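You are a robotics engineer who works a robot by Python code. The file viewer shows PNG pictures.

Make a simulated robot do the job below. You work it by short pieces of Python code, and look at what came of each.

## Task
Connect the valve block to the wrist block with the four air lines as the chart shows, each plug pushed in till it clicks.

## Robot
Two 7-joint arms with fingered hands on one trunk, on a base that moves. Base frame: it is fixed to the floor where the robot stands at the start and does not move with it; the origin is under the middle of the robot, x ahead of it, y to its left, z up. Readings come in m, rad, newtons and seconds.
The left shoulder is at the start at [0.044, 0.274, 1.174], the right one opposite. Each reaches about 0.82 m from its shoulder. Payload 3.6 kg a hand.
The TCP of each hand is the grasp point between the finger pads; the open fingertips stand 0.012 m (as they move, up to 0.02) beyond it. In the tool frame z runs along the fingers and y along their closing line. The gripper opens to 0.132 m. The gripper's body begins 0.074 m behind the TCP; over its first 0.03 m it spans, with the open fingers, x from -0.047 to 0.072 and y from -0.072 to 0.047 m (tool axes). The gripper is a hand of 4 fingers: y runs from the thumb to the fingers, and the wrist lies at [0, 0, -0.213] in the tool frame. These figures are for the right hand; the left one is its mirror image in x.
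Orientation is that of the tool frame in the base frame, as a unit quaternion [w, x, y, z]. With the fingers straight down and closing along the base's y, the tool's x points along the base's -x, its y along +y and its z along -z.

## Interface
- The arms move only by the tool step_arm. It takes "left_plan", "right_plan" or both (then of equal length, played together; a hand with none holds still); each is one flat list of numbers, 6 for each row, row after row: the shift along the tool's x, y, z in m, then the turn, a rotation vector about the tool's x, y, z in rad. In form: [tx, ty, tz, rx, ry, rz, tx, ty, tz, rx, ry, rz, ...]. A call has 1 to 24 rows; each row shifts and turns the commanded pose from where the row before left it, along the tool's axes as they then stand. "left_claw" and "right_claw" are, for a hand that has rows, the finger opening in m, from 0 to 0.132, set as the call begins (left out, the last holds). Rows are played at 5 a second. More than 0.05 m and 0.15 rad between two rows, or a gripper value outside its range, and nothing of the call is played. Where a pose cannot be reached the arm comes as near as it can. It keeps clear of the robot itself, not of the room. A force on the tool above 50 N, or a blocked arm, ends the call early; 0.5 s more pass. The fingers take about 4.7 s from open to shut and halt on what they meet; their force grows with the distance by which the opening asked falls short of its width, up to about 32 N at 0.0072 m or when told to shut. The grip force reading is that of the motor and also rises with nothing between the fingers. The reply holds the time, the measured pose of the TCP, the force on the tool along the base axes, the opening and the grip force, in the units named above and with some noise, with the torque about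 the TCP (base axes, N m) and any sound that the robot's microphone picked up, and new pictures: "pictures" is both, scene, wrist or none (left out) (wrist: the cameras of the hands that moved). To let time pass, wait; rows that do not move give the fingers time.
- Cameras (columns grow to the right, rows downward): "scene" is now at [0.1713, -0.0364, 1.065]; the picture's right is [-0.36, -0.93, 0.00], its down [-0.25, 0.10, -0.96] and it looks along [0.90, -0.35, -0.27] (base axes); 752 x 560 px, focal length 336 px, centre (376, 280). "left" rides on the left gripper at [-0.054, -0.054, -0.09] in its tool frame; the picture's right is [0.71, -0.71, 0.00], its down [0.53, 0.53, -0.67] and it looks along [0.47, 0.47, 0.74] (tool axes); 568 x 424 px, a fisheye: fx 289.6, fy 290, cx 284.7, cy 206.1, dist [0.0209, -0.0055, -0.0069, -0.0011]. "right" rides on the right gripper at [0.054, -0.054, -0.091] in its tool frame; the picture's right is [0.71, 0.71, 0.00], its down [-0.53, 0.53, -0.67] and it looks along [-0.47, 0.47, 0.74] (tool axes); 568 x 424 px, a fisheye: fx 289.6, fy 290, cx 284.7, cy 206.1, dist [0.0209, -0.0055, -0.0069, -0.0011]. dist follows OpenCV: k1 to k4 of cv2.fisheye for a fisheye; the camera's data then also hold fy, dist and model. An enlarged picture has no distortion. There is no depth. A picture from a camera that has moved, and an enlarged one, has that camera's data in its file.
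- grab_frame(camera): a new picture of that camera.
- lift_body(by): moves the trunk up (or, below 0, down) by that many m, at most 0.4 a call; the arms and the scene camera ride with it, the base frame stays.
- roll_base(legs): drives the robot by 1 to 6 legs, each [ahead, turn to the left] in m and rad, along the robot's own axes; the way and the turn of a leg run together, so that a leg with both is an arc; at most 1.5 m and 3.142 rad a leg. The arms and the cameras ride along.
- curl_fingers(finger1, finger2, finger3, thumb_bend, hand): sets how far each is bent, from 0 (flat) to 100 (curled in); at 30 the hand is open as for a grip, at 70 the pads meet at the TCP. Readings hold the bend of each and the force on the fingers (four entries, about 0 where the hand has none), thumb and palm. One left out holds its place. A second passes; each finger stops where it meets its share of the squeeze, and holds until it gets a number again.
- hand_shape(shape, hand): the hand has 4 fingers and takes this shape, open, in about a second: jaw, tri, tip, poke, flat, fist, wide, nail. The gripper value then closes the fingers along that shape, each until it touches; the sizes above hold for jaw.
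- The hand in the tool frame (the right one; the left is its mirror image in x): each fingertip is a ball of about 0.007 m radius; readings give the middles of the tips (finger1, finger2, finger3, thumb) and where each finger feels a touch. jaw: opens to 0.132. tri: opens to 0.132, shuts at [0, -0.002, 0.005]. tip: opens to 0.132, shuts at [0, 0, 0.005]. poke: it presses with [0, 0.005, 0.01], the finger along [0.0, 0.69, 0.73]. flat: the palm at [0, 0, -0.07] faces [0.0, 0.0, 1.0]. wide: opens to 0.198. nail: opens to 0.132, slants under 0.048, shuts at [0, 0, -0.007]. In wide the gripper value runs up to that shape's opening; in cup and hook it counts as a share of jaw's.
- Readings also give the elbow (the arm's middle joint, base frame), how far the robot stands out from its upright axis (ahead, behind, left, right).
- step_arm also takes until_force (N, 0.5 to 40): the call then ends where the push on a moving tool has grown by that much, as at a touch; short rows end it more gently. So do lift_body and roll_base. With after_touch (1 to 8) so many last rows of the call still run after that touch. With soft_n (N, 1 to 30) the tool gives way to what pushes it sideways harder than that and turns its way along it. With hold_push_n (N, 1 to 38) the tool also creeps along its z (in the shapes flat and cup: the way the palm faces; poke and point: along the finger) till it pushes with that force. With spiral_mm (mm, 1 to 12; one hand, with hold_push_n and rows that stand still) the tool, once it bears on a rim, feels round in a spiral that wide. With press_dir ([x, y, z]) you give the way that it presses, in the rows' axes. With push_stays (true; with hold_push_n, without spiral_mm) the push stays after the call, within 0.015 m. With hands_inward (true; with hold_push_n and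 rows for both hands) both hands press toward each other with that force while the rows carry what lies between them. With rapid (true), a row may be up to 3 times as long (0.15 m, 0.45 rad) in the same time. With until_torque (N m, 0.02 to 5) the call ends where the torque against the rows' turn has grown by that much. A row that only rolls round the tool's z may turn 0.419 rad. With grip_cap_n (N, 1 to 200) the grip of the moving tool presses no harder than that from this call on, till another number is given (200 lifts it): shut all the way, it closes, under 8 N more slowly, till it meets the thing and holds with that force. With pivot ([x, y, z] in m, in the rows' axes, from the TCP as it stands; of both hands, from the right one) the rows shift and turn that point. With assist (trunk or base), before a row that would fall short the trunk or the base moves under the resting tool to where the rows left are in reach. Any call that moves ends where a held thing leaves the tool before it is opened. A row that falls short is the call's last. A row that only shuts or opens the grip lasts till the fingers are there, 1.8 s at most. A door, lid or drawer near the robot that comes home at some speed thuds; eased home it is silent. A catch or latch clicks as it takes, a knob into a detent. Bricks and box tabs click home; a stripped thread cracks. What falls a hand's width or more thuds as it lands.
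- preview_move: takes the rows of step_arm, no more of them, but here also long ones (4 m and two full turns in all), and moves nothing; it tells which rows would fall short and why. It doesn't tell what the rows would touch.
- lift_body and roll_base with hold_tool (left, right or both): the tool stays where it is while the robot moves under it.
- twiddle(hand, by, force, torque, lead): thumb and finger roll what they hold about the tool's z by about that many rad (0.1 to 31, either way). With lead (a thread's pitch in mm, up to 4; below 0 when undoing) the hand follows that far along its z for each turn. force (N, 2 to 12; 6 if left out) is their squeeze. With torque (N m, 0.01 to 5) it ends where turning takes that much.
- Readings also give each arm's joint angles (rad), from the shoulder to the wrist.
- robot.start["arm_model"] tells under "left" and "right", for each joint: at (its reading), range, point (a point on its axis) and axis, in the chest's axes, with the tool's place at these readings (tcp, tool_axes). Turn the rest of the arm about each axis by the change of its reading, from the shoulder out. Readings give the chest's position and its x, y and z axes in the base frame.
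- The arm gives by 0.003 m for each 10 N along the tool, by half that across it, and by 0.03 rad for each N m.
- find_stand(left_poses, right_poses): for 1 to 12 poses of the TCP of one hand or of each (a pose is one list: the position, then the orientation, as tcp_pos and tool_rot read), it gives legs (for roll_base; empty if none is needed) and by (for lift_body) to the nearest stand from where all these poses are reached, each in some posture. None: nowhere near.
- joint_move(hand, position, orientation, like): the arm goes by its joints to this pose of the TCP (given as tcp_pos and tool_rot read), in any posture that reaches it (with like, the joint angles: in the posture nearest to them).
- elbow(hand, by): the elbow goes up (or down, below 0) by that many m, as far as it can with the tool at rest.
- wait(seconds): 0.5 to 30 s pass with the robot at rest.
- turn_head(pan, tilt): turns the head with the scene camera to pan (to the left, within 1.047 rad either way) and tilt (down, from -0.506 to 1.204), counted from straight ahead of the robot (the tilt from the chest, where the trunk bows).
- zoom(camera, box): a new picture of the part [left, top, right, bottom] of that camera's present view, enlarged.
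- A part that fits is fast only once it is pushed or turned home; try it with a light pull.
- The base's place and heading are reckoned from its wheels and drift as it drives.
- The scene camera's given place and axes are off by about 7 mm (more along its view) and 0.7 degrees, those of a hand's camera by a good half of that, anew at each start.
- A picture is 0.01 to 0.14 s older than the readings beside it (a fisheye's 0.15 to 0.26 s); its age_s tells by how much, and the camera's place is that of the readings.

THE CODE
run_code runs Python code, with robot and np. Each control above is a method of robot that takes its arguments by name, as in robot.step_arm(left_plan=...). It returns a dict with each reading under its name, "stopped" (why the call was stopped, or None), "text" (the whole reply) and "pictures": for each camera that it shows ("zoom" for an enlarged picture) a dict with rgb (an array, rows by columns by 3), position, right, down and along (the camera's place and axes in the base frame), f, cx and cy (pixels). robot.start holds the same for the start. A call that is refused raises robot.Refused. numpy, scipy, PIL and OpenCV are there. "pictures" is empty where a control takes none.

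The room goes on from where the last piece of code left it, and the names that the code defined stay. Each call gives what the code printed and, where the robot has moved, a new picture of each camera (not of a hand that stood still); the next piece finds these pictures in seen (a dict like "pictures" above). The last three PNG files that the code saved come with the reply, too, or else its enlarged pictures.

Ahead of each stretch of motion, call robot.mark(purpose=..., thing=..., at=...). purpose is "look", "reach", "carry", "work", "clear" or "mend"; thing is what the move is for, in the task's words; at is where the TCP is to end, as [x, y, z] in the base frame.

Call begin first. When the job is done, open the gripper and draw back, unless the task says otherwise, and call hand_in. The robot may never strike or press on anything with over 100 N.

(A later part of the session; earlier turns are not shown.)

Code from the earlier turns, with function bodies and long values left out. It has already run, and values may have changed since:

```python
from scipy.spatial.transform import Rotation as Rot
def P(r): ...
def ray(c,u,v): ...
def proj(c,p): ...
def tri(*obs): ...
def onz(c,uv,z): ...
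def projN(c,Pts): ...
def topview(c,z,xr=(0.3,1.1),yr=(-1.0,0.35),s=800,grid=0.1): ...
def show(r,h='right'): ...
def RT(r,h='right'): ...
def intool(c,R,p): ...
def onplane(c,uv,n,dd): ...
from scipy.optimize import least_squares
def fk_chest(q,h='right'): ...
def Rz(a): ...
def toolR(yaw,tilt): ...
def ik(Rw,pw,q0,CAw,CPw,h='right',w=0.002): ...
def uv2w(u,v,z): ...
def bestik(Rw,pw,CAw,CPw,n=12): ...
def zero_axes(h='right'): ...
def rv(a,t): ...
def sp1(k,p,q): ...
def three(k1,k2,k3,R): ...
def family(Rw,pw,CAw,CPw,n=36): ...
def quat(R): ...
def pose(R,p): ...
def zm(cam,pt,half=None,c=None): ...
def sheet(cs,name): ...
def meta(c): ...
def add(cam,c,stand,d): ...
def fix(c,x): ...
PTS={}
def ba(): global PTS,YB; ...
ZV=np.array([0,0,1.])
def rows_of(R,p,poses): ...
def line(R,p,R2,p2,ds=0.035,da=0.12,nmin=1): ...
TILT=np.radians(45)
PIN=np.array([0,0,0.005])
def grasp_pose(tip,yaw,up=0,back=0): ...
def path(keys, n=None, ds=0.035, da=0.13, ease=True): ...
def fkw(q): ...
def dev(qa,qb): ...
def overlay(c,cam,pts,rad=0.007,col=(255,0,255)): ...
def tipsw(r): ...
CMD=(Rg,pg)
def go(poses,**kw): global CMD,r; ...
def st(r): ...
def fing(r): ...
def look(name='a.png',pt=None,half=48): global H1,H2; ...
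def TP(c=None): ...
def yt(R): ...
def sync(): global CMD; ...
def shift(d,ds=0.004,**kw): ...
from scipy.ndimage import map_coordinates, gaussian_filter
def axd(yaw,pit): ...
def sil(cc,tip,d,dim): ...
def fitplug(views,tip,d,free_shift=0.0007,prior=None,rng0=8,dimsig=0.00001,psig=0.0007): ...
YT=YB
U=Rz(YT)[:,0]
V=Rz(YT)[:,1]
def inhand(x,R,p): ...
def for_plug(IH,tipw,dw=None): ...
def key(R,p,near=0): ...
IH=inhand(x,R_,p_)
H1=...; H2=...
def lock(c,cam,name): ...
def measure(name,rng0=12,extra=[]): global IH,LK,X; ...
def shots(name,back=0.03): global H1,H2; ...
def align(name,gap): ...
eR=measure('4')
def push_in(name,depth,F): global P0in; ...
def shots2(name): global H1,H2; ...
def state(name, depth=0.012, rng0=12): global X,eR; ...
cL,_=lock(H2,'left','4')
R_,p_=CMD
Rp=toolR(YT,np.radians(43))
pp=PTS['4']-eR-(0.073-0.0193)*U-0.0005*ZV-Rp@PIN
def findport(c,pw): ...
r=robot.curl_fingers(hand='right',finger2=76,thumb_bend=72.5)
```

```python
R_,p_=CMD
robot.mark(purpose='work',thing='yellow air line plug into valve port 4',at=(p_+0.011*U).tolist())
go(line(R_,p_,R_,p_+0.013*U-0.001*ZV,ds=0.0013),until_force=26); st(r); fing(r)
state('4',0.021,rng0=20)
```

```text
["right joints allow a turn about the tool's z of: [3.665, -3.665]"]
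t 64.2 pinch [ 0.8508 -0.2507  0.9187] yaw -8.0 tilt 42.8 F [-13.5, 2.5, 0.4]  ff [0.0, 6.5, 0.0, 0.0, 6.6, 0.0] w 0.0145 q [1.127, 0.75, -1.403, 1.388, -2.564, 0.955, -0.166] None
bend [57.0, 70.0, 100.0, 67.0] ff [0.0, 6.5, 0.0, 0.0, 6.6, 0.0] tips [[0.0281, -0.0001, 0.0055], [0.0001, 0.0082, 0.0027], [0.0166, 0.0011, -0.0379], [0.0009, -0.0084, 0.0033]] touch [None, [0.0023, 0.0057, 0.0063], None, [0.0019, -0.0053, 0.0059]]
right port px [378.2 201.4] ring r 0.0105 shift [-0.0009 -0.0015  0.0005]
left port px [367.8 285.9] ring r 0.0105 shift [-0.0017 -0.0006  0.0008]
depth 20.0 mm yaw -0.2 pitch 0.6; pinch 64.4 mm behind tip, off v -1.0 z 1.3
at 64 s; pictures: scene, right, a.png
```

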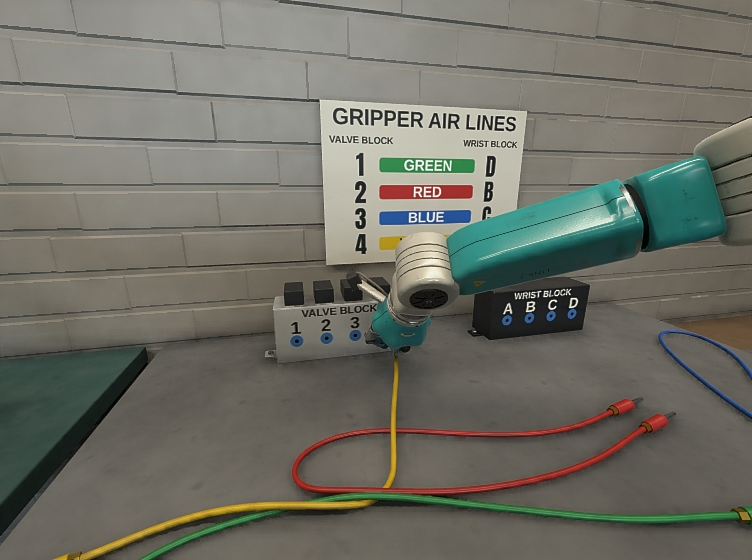

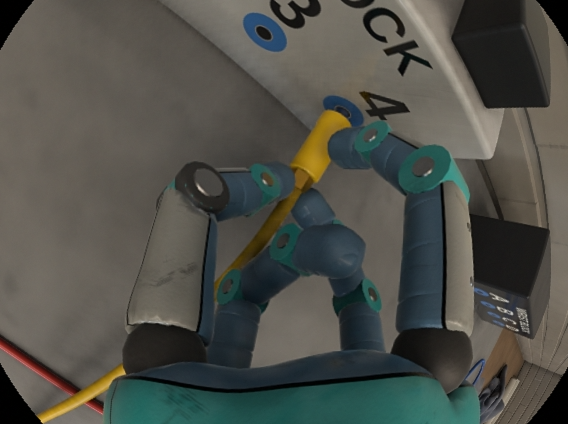

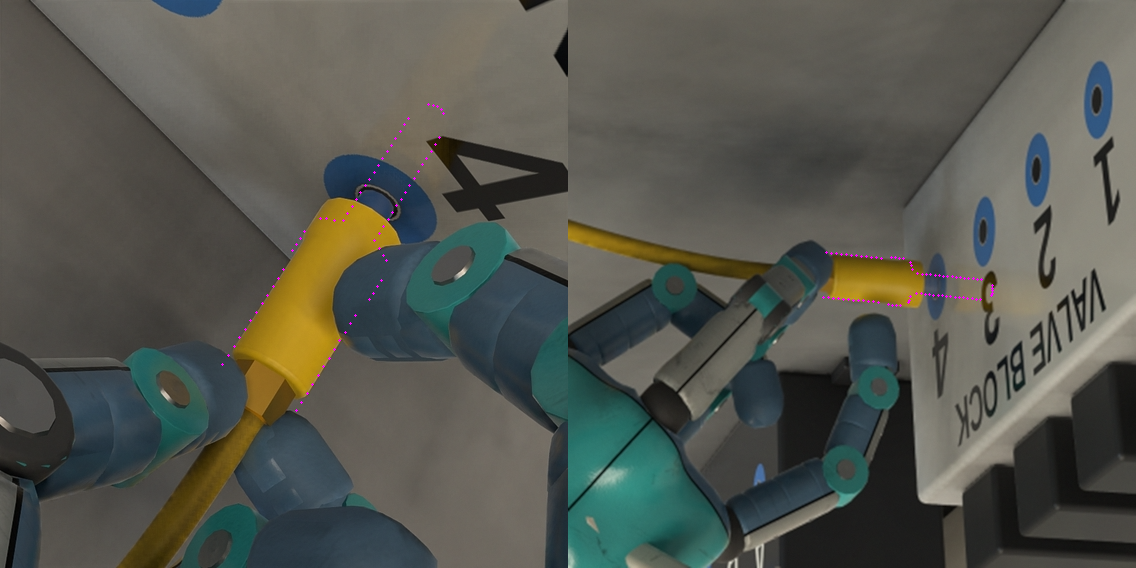

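```python
def gap(name,col):
    # distance of the body's front from the port, from the side picture
    cL,_=lock(H2,'left',name); s=np.arange(0.045,-0.004,-0.0002); out=[]
    im=gaussian_filter(H2['rgb'].astype(float),(0.8,0.8,0))
    for dz in(-0.003,0.0,0.003):
        u,v=projN(cL,PTS[name]-s[:,None]*U+0.007*V+(0.002+dz)*ZV); val=np.stack([map_coordinates(im[...,k],[v,u],order=1) for k in range(3)],-1); R_,G_,B_=val.T
        m={'y':np.minimum(R_,G_)-B_,'r':R_-np.maximum(G_,B_),'g':G_-np.maximum(R_,B_),'b':B_-R_}[col]; k=np.where(m>0.4*m.max())[0]; out.append(s[k[-1]])
    return (np.array(out)*1000).round(1)
print(gap('4','y'))
R_,p_=CMD
go(line(R_,p_,R_,p_+0.012*U,ds=0.0012),until_force=13); st(r); fing(r)
shots2('4'); sheet([H1,H2],'a.png'); print(gap('4','y'))
```

```text
left port px [367.8 285.9] ring r 0.0105 shift [-0.0017 -0.0006  0.0008]
[6.4 6.6 7. ]
["right joints allow a turn about the tool's z of: [3.665, -3.665]", 'heard: snap']
t 66.4 pinch [ 0.8573 -0.2515  0.9184] yaw -7.7 tilt 42.7 F [-23.8, 3.0, 0.7]  ff [0.1, 12.1, 0.0, 0.0, 12.2, 0.0] w 0.0144 q [1.136, 0.735, -1.403, 1.342, -2.539, 0.932, -0.194] None
bend [57.0, 70.0, 100.0, 67.0] ff [0.1, 12.1, 0.0, 0.0, 12.2, 0.0] tips [[0.0281, -0.0001, 0.0055], [0.0001, 0.0082, 0.0027], [0.0166, 0.0011, -0.0379], [0.0009, -0.0084, 0.0033]] touch [None, [0.0017, 0.0058, 0.0055], None, [0.0011, -0.0049, 0.0045]]
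code49:11: RuntimeWarning: divide by zero encountered in divide
  re=(gr*rs[:,None]).sum(0)/(gr.sum(0)+1e-9); w=np.clip(pr[0]-pr[-1],0,None)*(pr[-1]>-25)*(pr[0]>10); w=np.clip(w/np.percentile(w,85),0,1); w*=w>0.6
code49:11: RuntimeWarning: invalid value encountered in divide
  re=(gr*rs[:,None]).sum(0)/(gr.sum(0)+1e-9); w=np.clip(pr[0]-pr[-1],0,None)*(pr[-1]>-25)*(pr[0]>10); w=np.clip(w/np.percentile(w,85),0,1); w*=w>0.6
Traceback (most recent call last):
  File "code51", line 13, in <module>
    shots2('4'); sheet([H1,H2],'a.png'); print(gap('4','y'))
                                               ~~~^^^^^^^^^
  File "code51", line 4, in gap
    cL,_=lock(H2,'left',name); s=np.arange(0.045,-0.004,-0.0002); out=[]
         ~~~~^^^^^^^^^^^^^^^^
  File "code40", line 17, in lock
    cc=fix(c,cam); q,rad=findport(cc,PTS[name]); uv=proj(cc,q); o,d=ray(cc,*uv); e=(PTS[name]-o)-d*((PTS[name]-o)@d)
                         ~~~~~~~~^^^^^^^^^^^^^^
  File "code49", line 12, in findport
    s=least_squares(lambda a:np.r_[w*(re-a[2]-a[0]*np.cos(th)-a[1]*np.sin(th))*1000,np.ones(10)*(a[2]-0.01055)*1000,a[:2]*100],[0,0,0.01055],loss='cauchy',f_scale=0.3,x_scale=0.001).x
      ~~~~~~~~~~~~~^^^^^^^^^^^^^^^^^^^^^^^^^^^^^^^^^^^^^^^^^^^^^^^^^^^^^^^^^^^^^^^^^^^^^^^^^^^^^^^^^^^^^^^^^^^^^^^^^^^^^^^^^^^^^^^^^^^^^^^^^^^^^^^^^^^^^^^^^^^^^^^^^^^^^^^^^^^^^^^^^^
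ValueError: Residuals are not finite in the initial point.
at 66 s; pictures: scene, right, a.png
```

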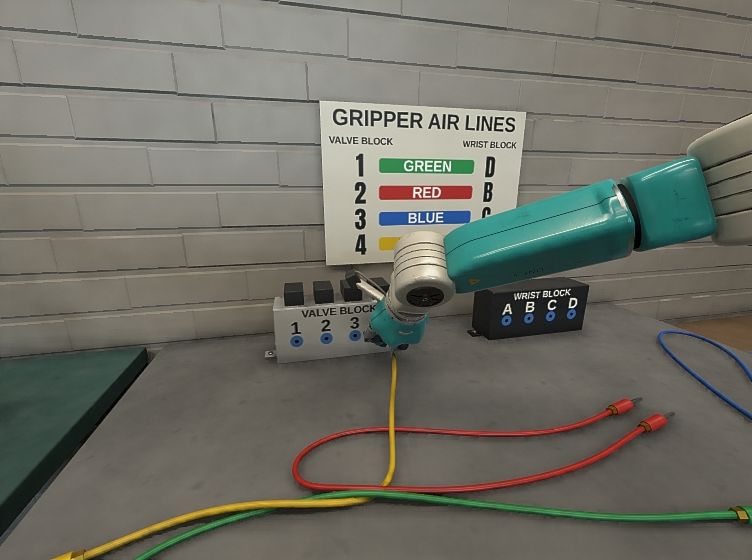

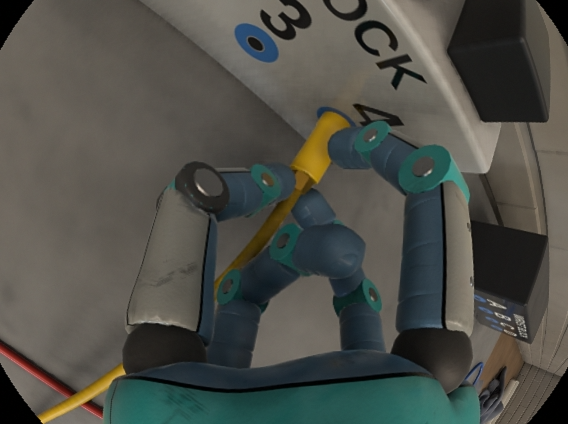

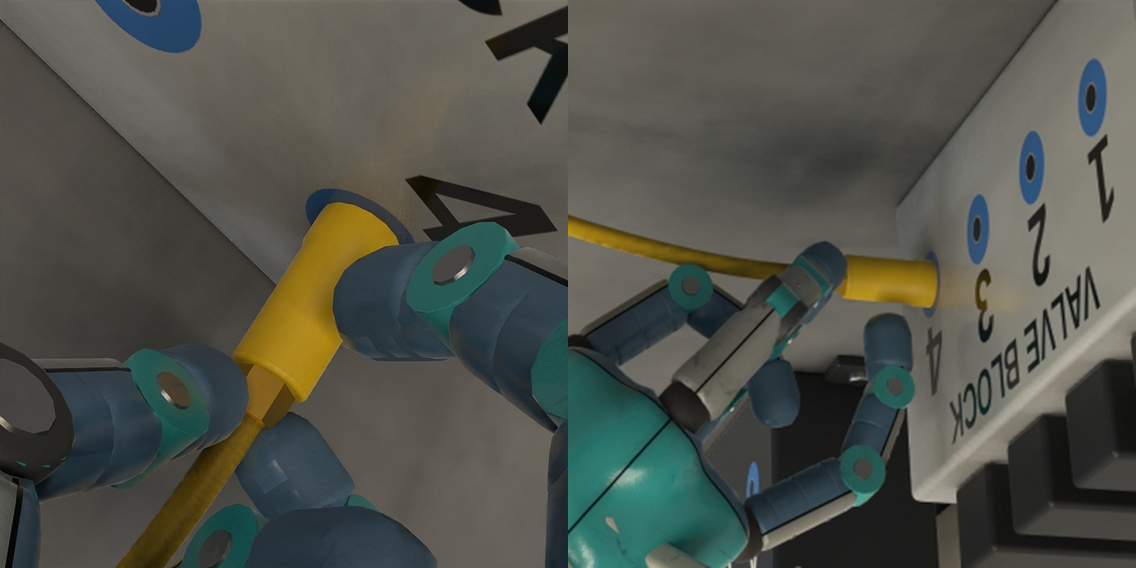

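```python
R_,p_=CMD
robot.mark(purpose='work',thing='light pull on the yellow plug in port 4',at=(p_-0.013*U).tolist())
go(line(R_,p_,R_,p_-0.013*U,ds=0.0035)); st(r); fing(r)
shots2('4'); sheet([H1,H2],'a.png')
L0=robot.grab_frame(camera='left')['pictures']['left']; topview(fix(L0,'left'),0.887,xr=(0.4,1.0),yr=(-0.4,0.25),s=1200).save('b.png')
```

```text
["right joints allow a turn about the tool's z of: [3.665, -3.665]"]
t 67.5 pinch [ 0.8548 -0.2508  0.9198] yaw -8.2 tilt 43.2 F [-1.9, 1.9, 0.5]  ff [0.1, 2.6, 0.1, 0.0, 2.6, 0.1] w 0.0145 q [1.129, 0.749, -1.4, 1.379, -2.569, 0.949, -0.169] None
bend [57.0, 70.0, 100.0, 67.0] ff [0.1, 2.6, 0.1, 0.0, 2.6, 0.1] tips [[0.0281, -0.0001, 0.0055], [-0.0005, 0.0092, 0.0044], [0.0166, 0.0011, -0.0379], [0.0009, -0.0084, 0.0033]] touch [None, [0.0038, 0.0053, 0.0057], None, [0.0025, -0.0054, 0.0061]]
at 67 s; pictures: scene, a.png, b.png
```

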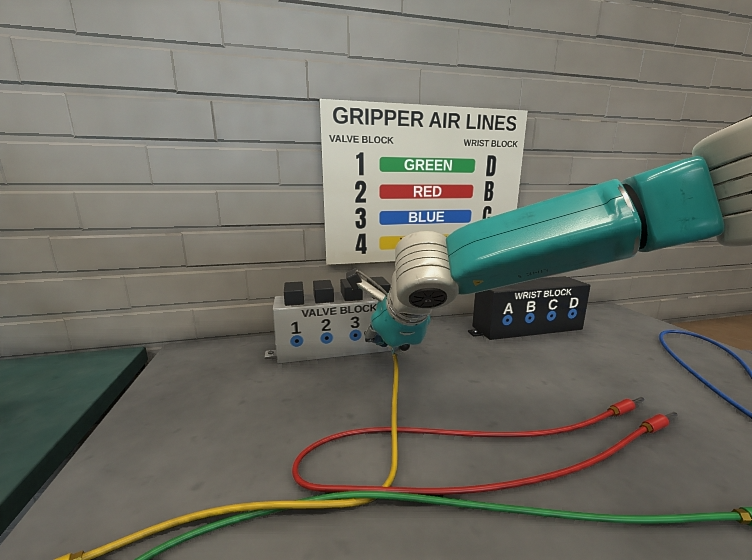

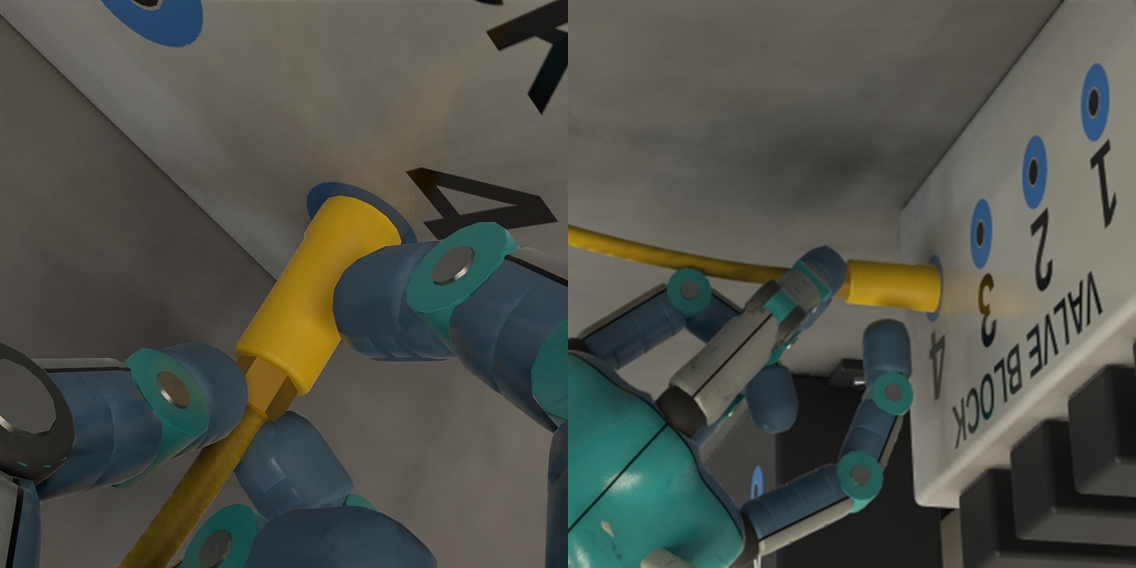

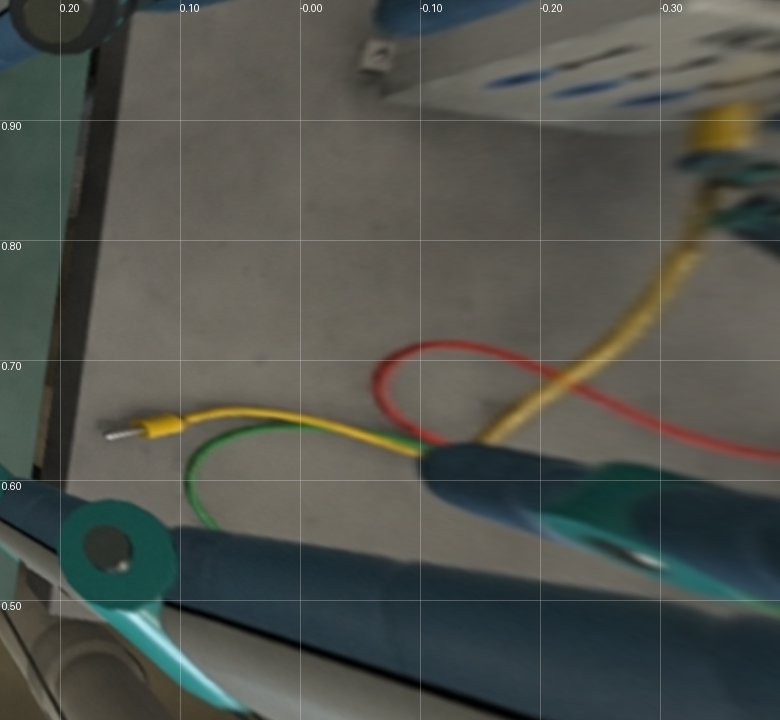

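```python
R_,p_=CMD
go(line(R_,p_,R_,p_-0.005*U,ds=0.0025)); st(r); fing(r)
shots2('4'); sheet([H1,H2],'a.png')
```

```text
["right joints allow a turn about the tool's z of: [3.665, -3.84]"]
t 68.3 pinch [ 0.8527 -0.2523  0.9203] yaw -8.0 tilt 43.4 F [5.4, 2.3, -0.2]  ff [0.0, 0.2, 0.0, 0.0, 0.4, 0.0] w 0.0145 q [1.124, 0.756, -1.398, 1.396, -2.581, 0.958, -0.157] None
bend [57.0, 70.0, 100.0, 67.0] ff [0.0, 0.2, 0.0, 0.0, 0.4, 0.0] tips [[0.0281, -0.0001, 0.0055], [0.0, 0.0081, 0.0044], [0.0166, 0.0011, -0.0379], [-0.0002, -0.0089, 0.003]] touch [None, None, None, [0.0043, -0.0062, 0.0075]]
at 68 s; pictures: scene, a.png
```

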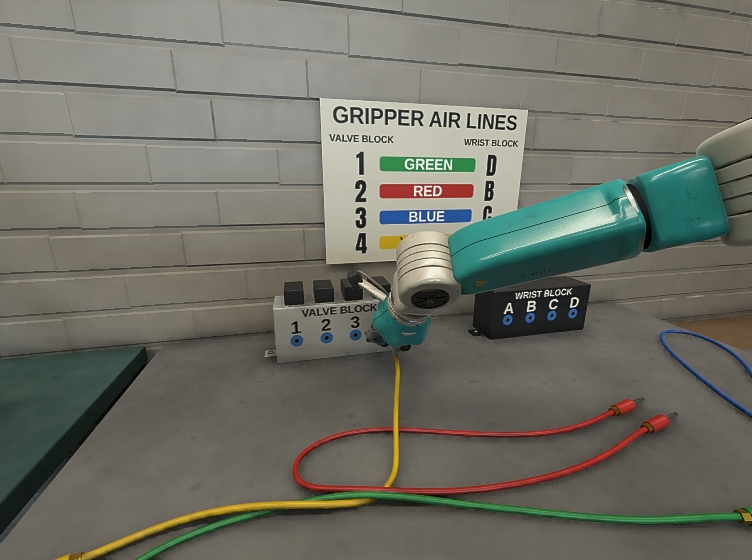

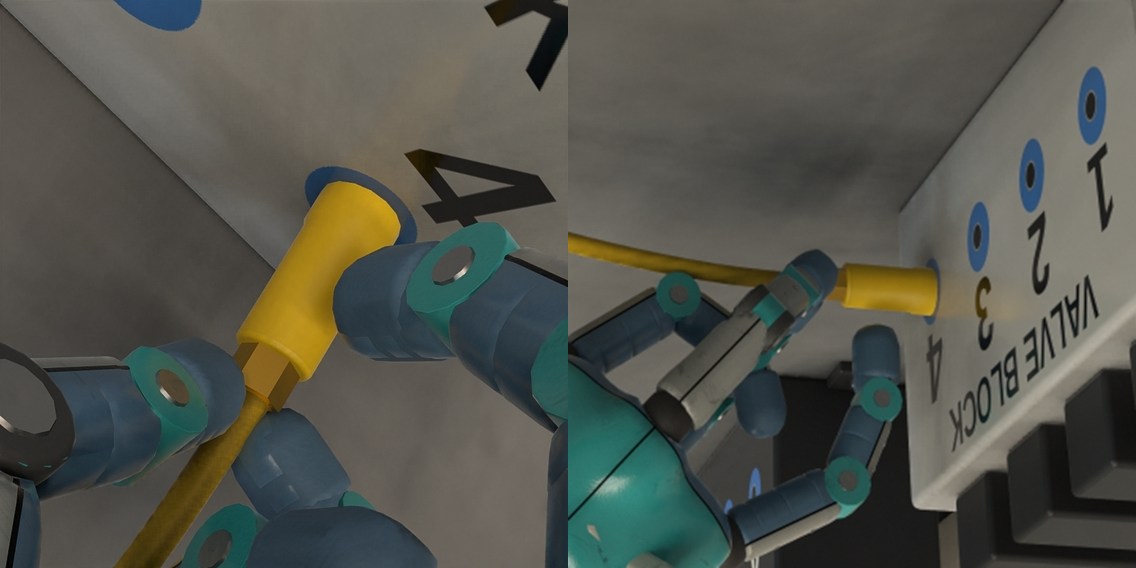

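```python
ZP=0.8893
M4=zm('scene',[0.61,-0.50,0.891],63); sheet([M4],'a.png')
S1=robot.grab_frame(camera='scene')['pictures']['scene']; topview(fix(S1,'scene'),0.886,xr=(0.4,1.0),yr=(-0.9,0.25),s=900).save('b.png')
```

```text
at 68 s; pictures: a.png, b.png
```

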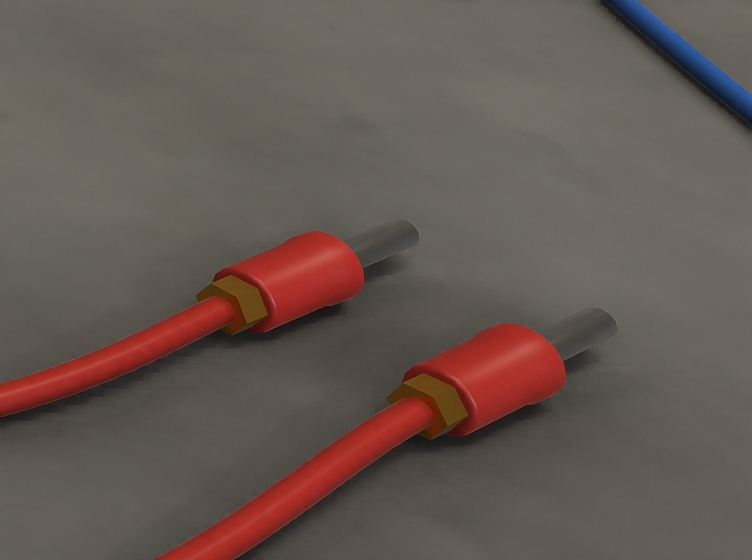

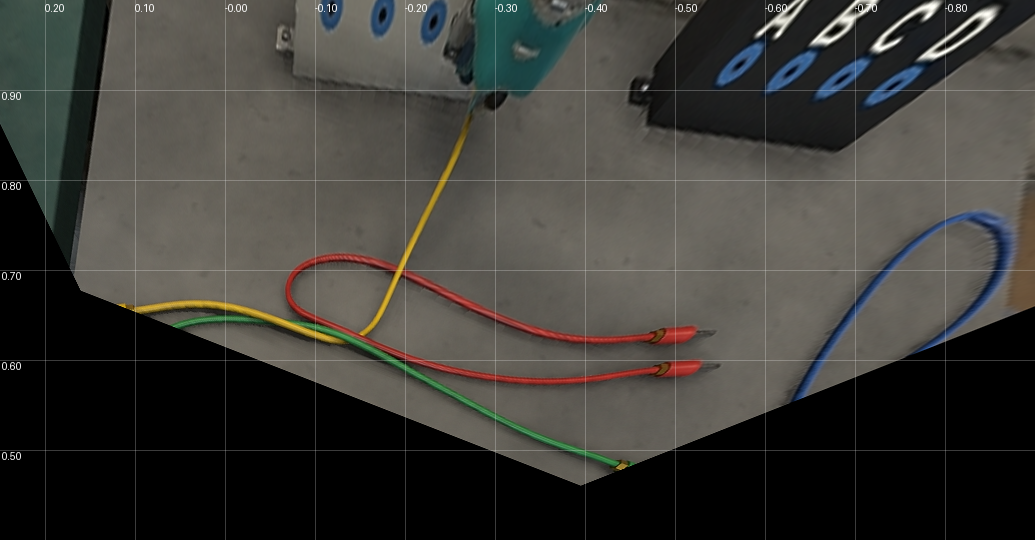

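```python
def plug_on_table(c,cam,uv_tip,uv_back,fit=True):
    cc=fix(c,cam); a,b=onz(cc,uv_tip,ZP),onz(cc,uv_back,ZP); d=a-b; print('tip',a,'yaw %.1f len %.4f'%(np.degrees(np.arctan2(d[1],d[0])),np.linalg.norm(d)))
    return a,np.arctan2(d[1],d[0])
tip,yaw=plug_on_table(M4,'scene',(609,316),(420,409))
def hover_key(tip,yaw,up=0.045,back=0.008):
    R,p=grasp_pose(tip,yaw,up=up,back=back); return np.r_[p+R@PIN,yaw,TILT]
def run(ps,purpose,thing,**kw):
    pl=rows_of(*CMD,ps); a=np.array(pl).reshape(-1,6); m=(np.linalg.norm(a[:,:3],axis=1).max(),np.linalg.norm(a[:,3:],axis=1).max())
    pv=robot.preview_move(right_plan=pl)['text']; print(len(ps),np.round(m,3),pv.split('\n')[0])
    if not pv.startswith('every row'): return False
    robot.mark(purpose=purpose,thing=thing,at=ps[-1][1].tolist())
    if m[0]>0.05 or m[1]>0.15: kw['rapid']=True
    go(ps,**kw); st(r); return True
def release(thing):
    global r
    robot.mark(purpose='clear',thing=thing,at=(CMD[1]-0.02*U+0.03*ZV).tolist())
    r=robot.curl_fingers(hand='right',finger1=59,finger2=62.5,thumb_bend=62.5); fing(r); sync()
release('yellow plug in port 4')
k0=key(*CMD); kh=hover_key(tip,yaw)
ps=path([k0,k0+np.r_[-0.02*U+0.035*ZV,0,0],[0.72,-0.38,0.985,np.radians(-45),TILT],kh],ds=0.03,da=0.12)
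if run(ps,'reach','red air line, first plug'):
    H1=P(robot.zoom(camera='right',box=[190,55,390,255]))
```

```text
tip [ 0.5906 -0.5432  0.8893] yaw -86.7 len 0.0699
bend [59.0, 62.0, 100.0, 62.0] ff [0.0, 0.0, 0.0, 0.0, 0.0, 0.1] tips [[0.0252, 0.0, 0.0048], [0.0006, 0.0195, 0.0052], [0.0166, 0.0011, -0.0379], [-0.0004, -0.0197, 0.0052]] touch None
16 [0.029 0.115] every row is in reach
["right joints allow a turn about the tool's z of: [2.094, -4.363]"]
t 72.9 pinch [ 0.584  -0.4815  0.9363] yaw -86.8 tilt 45.0 F [-0.6, 0.1, -0.2]  ff [0.0, 0.1, 0.0, 0.1, 0.0, 0.0] w 0.0168 q [0.934, 1.22, -1.384, 1.988, -2.327, 1.829, 1.007] None
at 73 s; pictures: scene, right, 208_zoom.png
```

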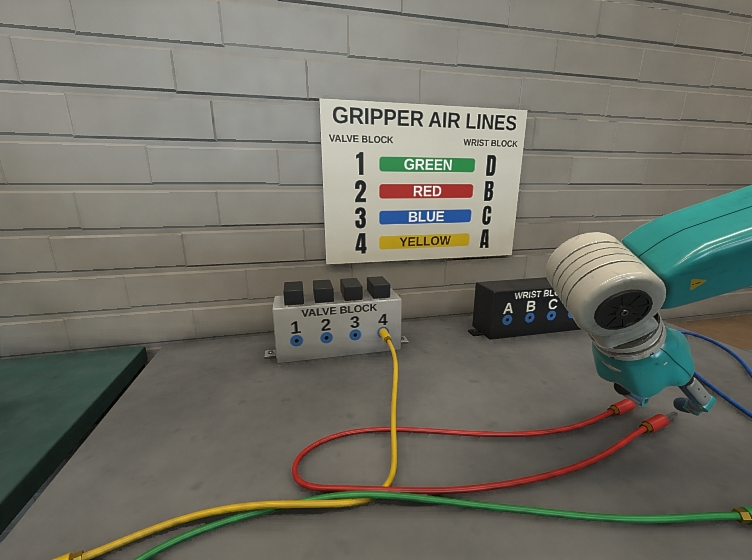

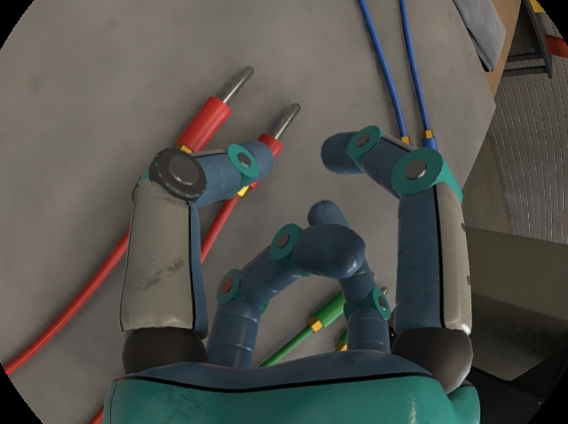

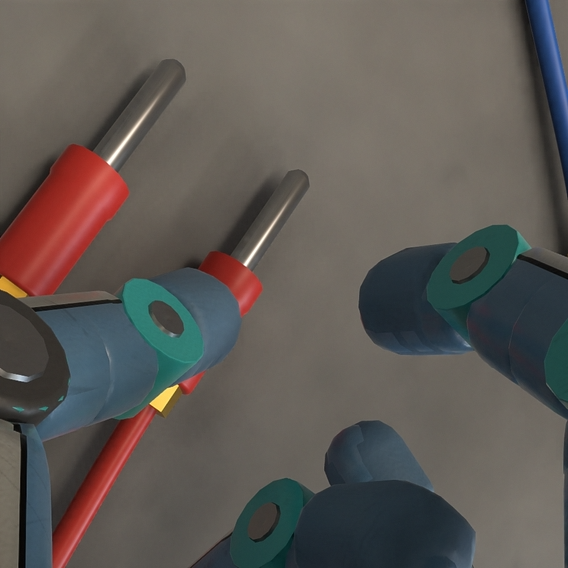

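```python
def sync():
    global CMD
    Ra,pa=TP(); Rb,pb=RT(r); CMD=(Rot.from_matrix([Ra,Rb]).mean().as_matrix(),(pa+pb)/2); return CMD
def descend(tip,yaw,thing):
    global r
    sync(); off=CMD[1]-TP()[1]; off[2]=0; tip=tip+off
    G1=grasp_pose(tip,yaw,up=0.022,back=0.001); G2=grasp_pose(tip,yaw,up=0.005); G3=grasp_pose(tip,yaw,up=0.0004)
    ok=run(line(*CMD,*G1,ds=0.009)+line(*G1,*G2,ds=0.006)+line(*G2,*G3,ds=0.0025),'reach',thing,until_force=3.5)
    print('z',(TP()[1]+TP()[0]@PIN)[2]); fing(r); return ok and not r['stopped']
tip,yaw=plug_on_table(H1,'right',(302,171),(155,402))
GB=0.054
if descend(tip,yaw,'red air line, first plug'):
    r=robot.curl_fingers(hand='right',finger2=67,thumb_bend=67); st(r); fing(r)
H1=P(robot.zoom(camera='right',box=[220,55,400,235]))
```

```text
tip [ 0.5911 -0.541   0.8893] yaw -86.8 len 0.0660
8 [0.008 0.   ] every row is in reach
["right joints allow a turn about the tool's z of: [2.443, -4.363]"]
t 75.3 pinch [ 0.588  -0.4859  0.89  ] yaw -86.9 tilt 44.8 F [-0.3, 0.0, 0.0]  ff [0.0, 0.0, 0.1, 0.0, 0.1, 0.0] w 0.0168 q [0.876, 1.148, -1.421, 1.873, -2.398, 1.751, 1.011] None
z 0.8891803670653525
bend [59.0, 62.0, 100.0, 62.0] ff [0.0, 0.0, 0.1, 0.0, 0.1, 0.0] tips [[0.0252, 0.0, 0.0048], [0.0006, 0.0195, 0.0052], [0.0166, 0.0011, -0.0379], [-0.0004, -0.0197, 0.0052]] touch None
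t 76.6 pinch [ 0.5879 -0.4856  0.89  ] yaw -86.9 tilt 44.9 F [-0.8, -0.2, 0.7] [0.05, -0.01, 0.13] ff [0.0, 2.5, 0.0, 0.0, 2.4, 0.1] w 0.0124 q [0.876, 1.147, -1.421, 1.873, -2.398, 1.752, 1.012] None
bend [59.0, 67.0, 100.0, 67.0] ff [0.0, 2.5, 0.0, 0.0, 2.4, 0.1] tips [[0.0252, 0.0, 0.0048], [-0.0001, 0.0117, 0.0048], [0.0166, 0.0011, -0.0379], [0.0002, -0.0123, 0.0051]] touch [None, [-0.0013, 0.0068, 0.0069], None, [-0.0011, -0.0075, 0.0062]]
at 77 s; pictures: scene, right, 217_zoom.png
```

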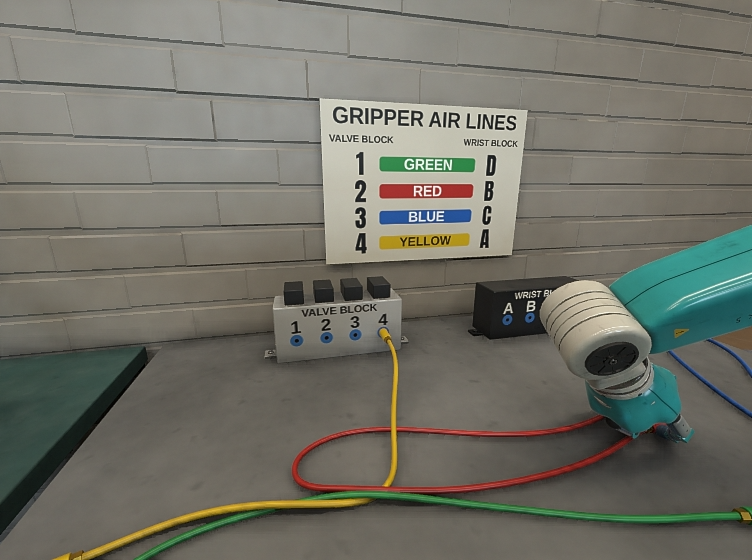

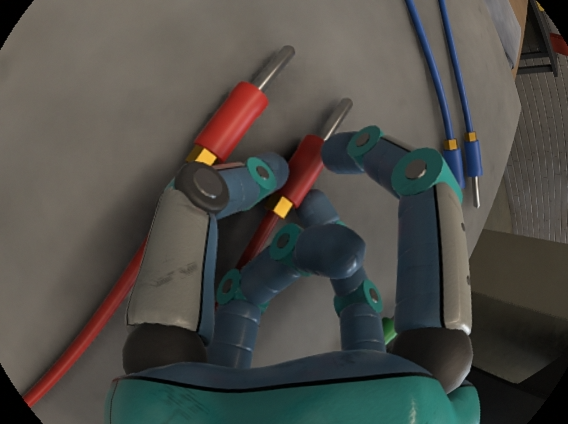

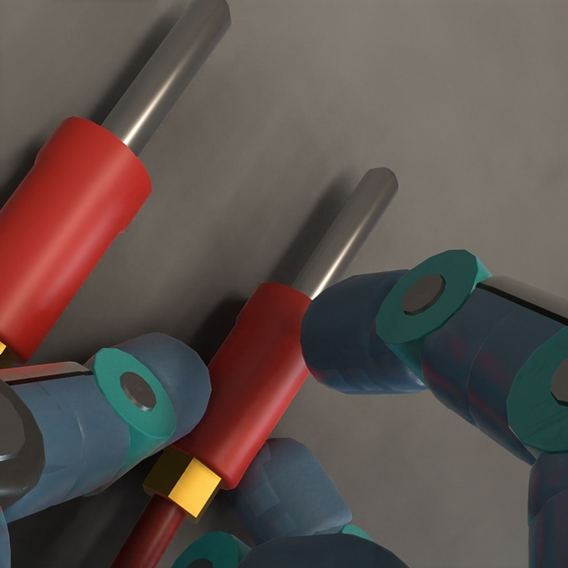

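```python
def axis_prior(r,R,p):
    ft=np.array(r['right_fingertips']); t=r.get('right_touch') or [None]*4; o=[]
    for i in(1,3):
        if t[i] is not None: d=np.array(t[i])-ft[i]; o.append(ft[i]+d/np.linalg.norm(d)*0.0113)
    return p+R@(np.mean(o,0) if len(o)==2 else (ft[1]+ft[3])/2)
def liftfirm(thing,n=69):
    global r,H1
    robot.mark(purpose='carry',thing=thing,at=(CMD[1]+0.008*ZV).tolist())
    shift([0,0,0.008],ds=0.004); fing(r)
    r=robot.curl_fingers(hand='right',finger2=n,thumb_bend=n); st(r); fing(r)
    H1=P(robot.zoom(camera='right',box=[220,55,400,235]))
liftfirm('red air line plug to valve port 2')
```

```text
["right joints allow a turn about the tool's z of: [2.443, -4.363]"]
bend [59.0, 67.0, 100.0, 66.0] ff [0.0, 2.5, 0.0, 0.1, 2.7, 0.1] tips [[0.0252, 0.0, 0.0048], [-0.0001, 0.0117, 0.0048], [0.0166, 0.0011, -0.0379], [-0.0001, -0.0119, 0.0039]] touch [None, [-0.0011, 0.0072, 0.0058], None, [-0.0007, -0.0072, 0.0041]]
t 78.7 pinch [ 0.5878 -0.4848  0.8971] yaw -86.9 tilt 44.9 F [0.6, 0.5, -1.2] [0.01, 0.27, -0.05] ff [0.0, 7.6, 0.0, 0.0, 6.9, 0.0] w 0.0113 q [0.885, 1.161, -1.414, 1.89, -2.388, 1.763, 1.007] None
bend [59.0, 65.0, 100.0, 70.0] ff [0.0, 7.6, 0.0, 0.0, 6.9, 0.0] tips [[0.0252, 0.0, 0.0048], [-0.0001, 0.012, 0.0093], [0.0166, 0.0011, -0.0379], [0.0, -0.0094, 0.0059]] touch [None, [-0.0004, 0.0081, 0.0095], None, [-0.001, -0.0048, 0.0081]]
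at 79 s; pictures: scene, right, 221_zoom.png
```

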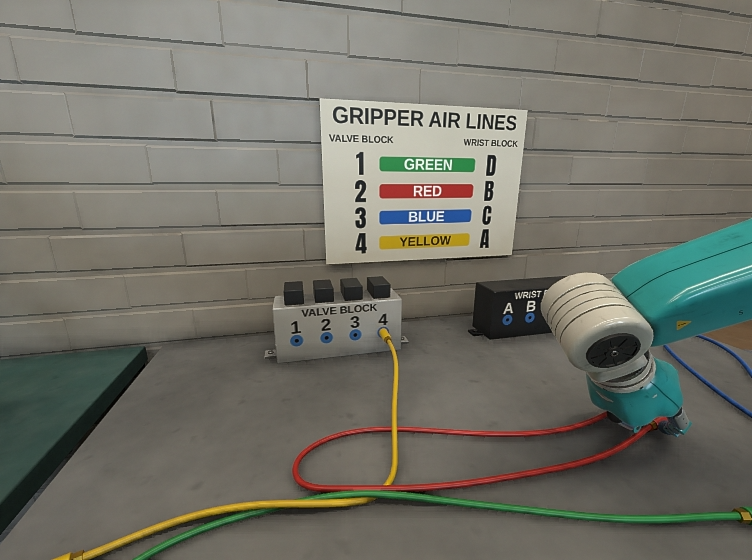

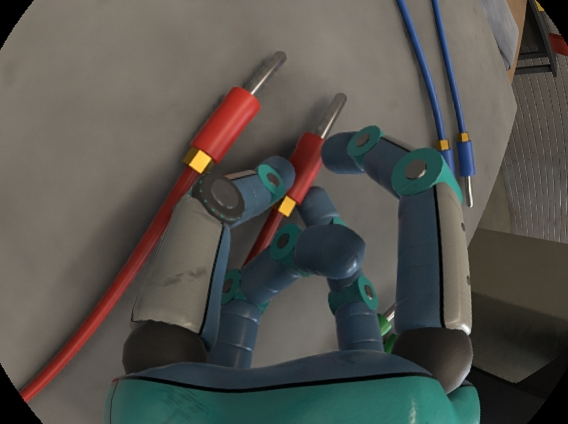

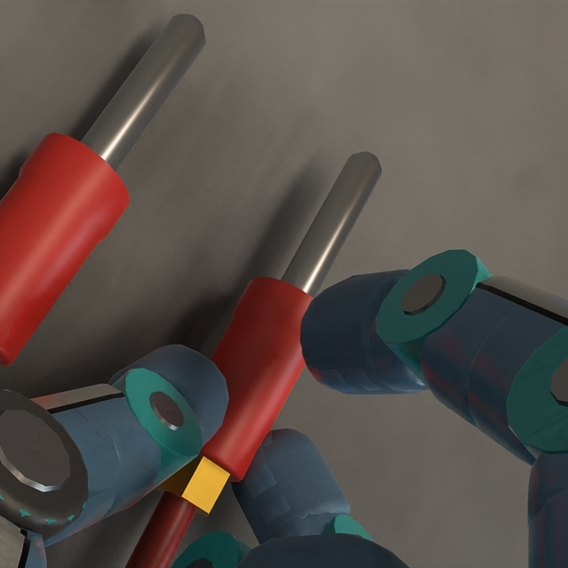

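```python
def est_inhand(uv_tip,uv_front):
    global IH
    cR=fix(H1,'right'); R,p=TP(H1); m=axis_prior(r,R,p)
    o1,d1=ray(cR,*uv_tip); o2,d2=ray(cR,*uv_front); t0=o1+d1*(m[2]-o1[2])/d1[2]; f0=o2+d2*(m[2]-o2[2])/d2[2]; d=(t0-f0)/np.linalg.norm(t0-f0)
    x,ims=fitplug([cR],t0,d,prior=m,psig=0.0004); IH=inhand(x,R,p); y,t,_=yt(R)
    print('in hand yaw %.1f pitch %.1f, tip %.1f mm ahead'%((np.degrees(x[3])-y+180)%360-180,np.degrees(x[4])-(t-45),1000*(x[:3]-m)@axd(*x[3:5])),IH); return ims
def final_keys(name,side,turns=0):
    Rt,pt,kt=for_plug(IH,PTS[name]-0.013*U-np.array([0,-0.0013,0.0008])); kt[3]+=2*np.pi*turns
    return [np.r_[kt[:3]-0.022*U+side*0.012*V+0.022*ZV,kt[3],kt[4]],kt]
sheet(est_inhand((371,152),(290,305)),'b.png')
sync(); k0=key(*CMD)
ps=path([k0,k0+np.r_[0.005,0.03,0.07,0.1,0],[0.68,-0.24,1.08,np.radians(-40),TILT],[0.77,-0.11,1.02,np.radians(-15),TILT]]+final_keys('2',1),n=24)
if run(ps,'carry','red air line plug to valve port 2'):
    fing(r); shots('2'); eR=measure('2',rng0=16)
```

```text
in hand yaw 2.7 pitch 0.6, tip 53.7 mm ahead (array([ 0.0365, -0.0019,  0.0481]), array([ 0.7137, -0.0472,  0.6989]))
24 [0.029 0.086] every row is in reach
["right joints allow a turn about the tool's z of: [3.316, -3.665]"]
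t 83.9 pinch [ 0.838  -0.1478  0.9248] yaw -10.8 tilt 44.2 F [-0.2, -0.8, 0.1]  ff [0.1, 8.2, 0.0, 0.0, 7.6, 0.0] w 0.0112 q [1.415, 0.511, -1.77, 1.346, -2.452, 1.019, 0.225] None
bend [59.0, 65.0, 100.0, 70.0] ff [0.1, 8.2, 0.0, 0.0, 7.6, 0.0] tips [[0.0252, 0.0, 0.0048], [-0.0001, 0.012, 0.0093], [0.0166, 0.0011, -0.0379], [0.0003, -0.008, 0.005]] touch [None, [-0.0008, 0.0078, 0.009], None, [-0.0006, -0.0055, 0.008]]
right port px [334.1 166.7] ring r 0.0105 shift [-0.0005 -0.0015  0.0006]
left port px [357.2 291.4] ring r 0.0105 shift [-0.001   0.0001 -0.0008]
tip-port u,v,z mm [-13.4   4.5   0.9] yaw err 5.6 pitch 0.7 resid [ 0.  -0.   0.1]
at 84 s; pictures: scene, right, b.png, a.png
```

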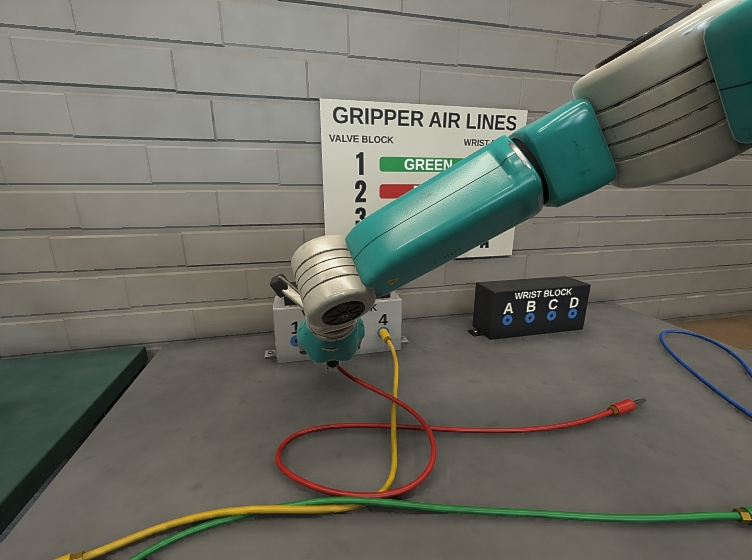

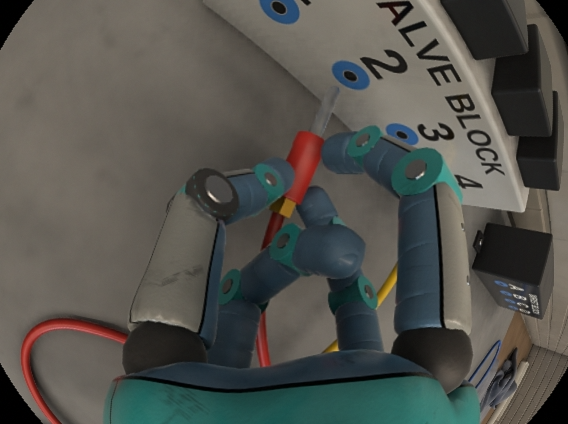

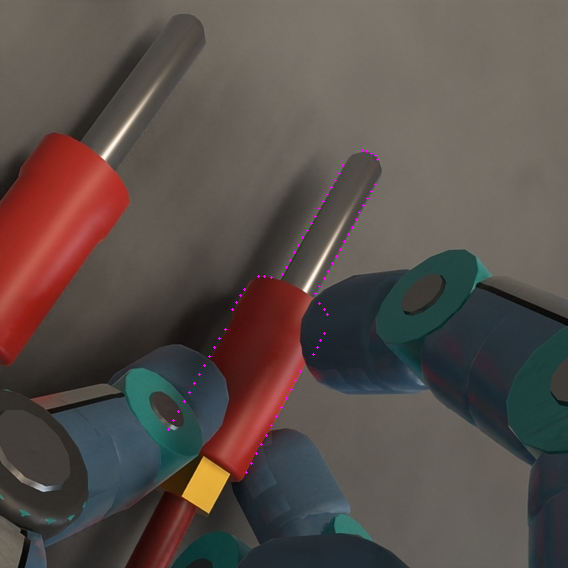

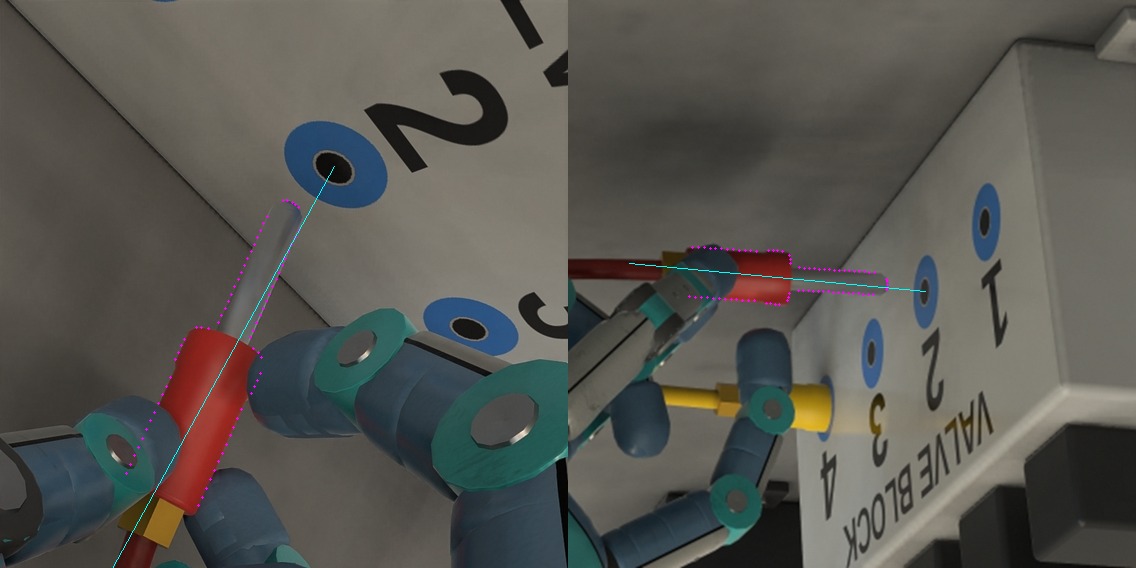

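```python
def align(name,gap):
    global CMD
    CMD=TP(); Rt,pt,kt=for_plug(IH,PTS[name]-gap*U-eR)
    go(line(*CMD,Rt,pt,ds=0.005,da=0.04,nmin=2)); st(r)
def push_in(name,depth,F):
    global CMD,P0in
    CMD=TP(); e=X[:3]-PTS[name]; R1_,p1_,_=for_plug(IH,PTS[name]+(e@U)*U-eR); P0in=p1_-(e@U)*U
    ps=[(R1_,p1_),(R1_,p1_+0.0008*U)]+line(R1_,p1_+0.0008*U,R1_,P0in+depth*U,ds=0.002)
    go(ps,until_force=F); st(r); fing(r); print('depth',(RT(r)[1]-P0in)@U)
align('2',0.0035); shots('2'); eR=measure('2')
```

```text
["right joints allow a turn about the tool's z of: [3.142, -3.491]"]
t 85.1 pinch [ 0.849  -0.1481  0.9252] yaw -15.8 tilt 43.4 F [0.9, 0.1, -0.3]  ff [0.0, 8.2, 0.0, 0.0, 7.7, 0.0] w 0.0112 q [1.414, 0.454, -1.749, 1.239, -2.388, 1.054, 0.215] None
right port px [304.1 189.5] ring r 0.0106 shift [ 0.0008 -0.0001  0.0006]
left port px [357.5 291.9] ring r 0.0105 shift [-0.0009  0.0001 -0.0008]
tip-port u,v,z mm [-3.8  1.5  0.2] yaw err 0.7 pitch 0.1 resid [ 0.1 -0.   0.1]
at 85 s; pictures: scene, right, a.png
```

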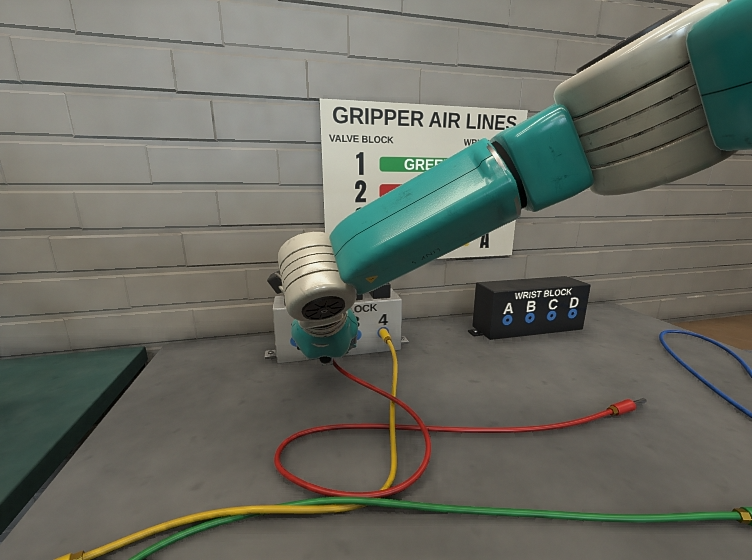

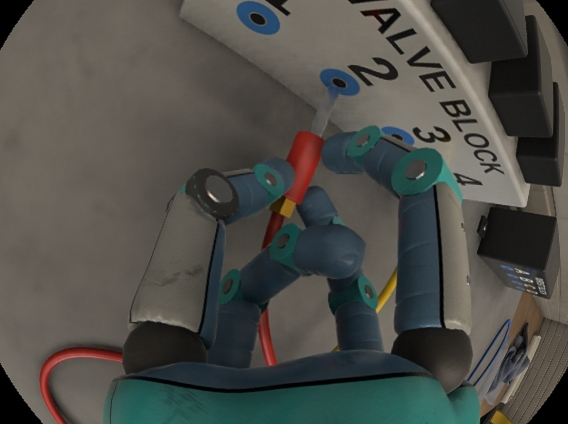

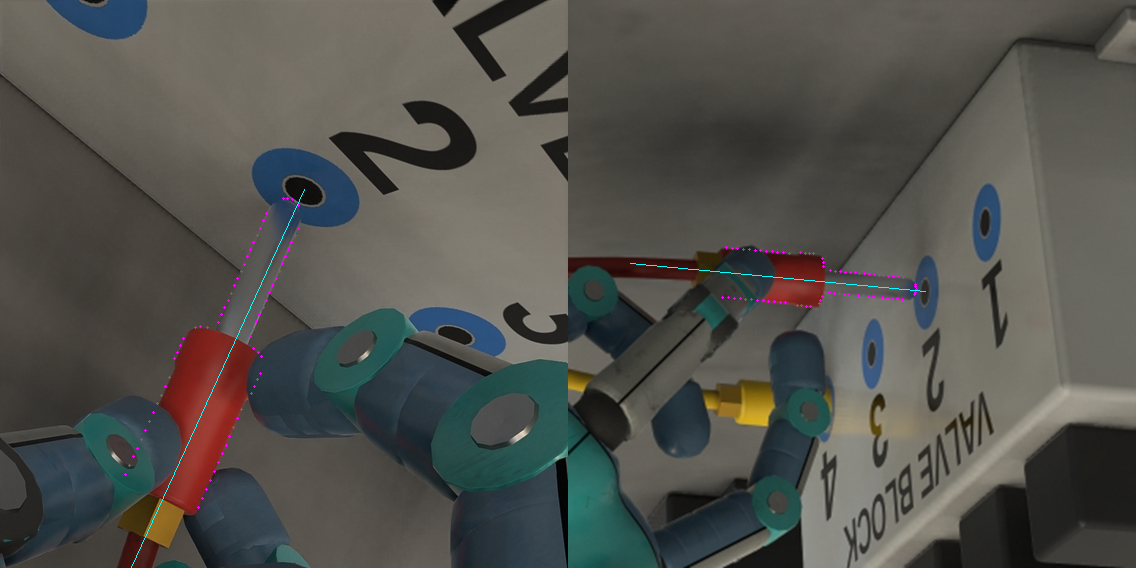

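```python
robot.mark(purpose='work',thing='red air line plug into valve port 2',at=for_plug(IH,PTS['2']+0.013*U-eR)[1].tolist())
push_in('2',0.0145,7); s_,o_=state('2',0.012)
```

```text
["right joints allow a turn about the tool's z of: [3.142, -3.491]"]
t 88.2 pinch [ 0.8639 -0.1497  0.9247] yaw -16.6 tilt 43.3 F [-4.6, 0.6, -0.4]  ff [0.0, 9.1, 0.0, 0.0, 8.3, 0.0] w 0.0112 q [1.407, 0.421, -1.738, 1.134, -2.353, 1.019, 0.157] None
bend [59.0, 65.0, 100.0, 69.0] ff [0.0, 9.1, 0.0, 0.0, 8.3, 0.0] tips [[0.0252, 0.0, 0.0048], [-0.0001, 0.012, 0.0093], [0.0166, 0.0011, -0.0379], [0.0003, -0.008, 0.005]] touch [None, [-0.0008, 0.0094, 0.009], None, [-0.001, -0.0048, 0.0078]]
depth 0.011186274204910914
right port px [331.9 185.7] ring r 0.0106 shift [ 0.0003 -0.002   0.0014]
left port px [373.9 291.2] ring r 0.0105 shift [-0.0009  0.0001 -0.0008]
depth 11.1 mm yaw -0.1 pitch -0.8; pinch 53.5 mm behind tip, off v -2.2 z 3.0
at 88 s; pictures: scene, right, a.png
```

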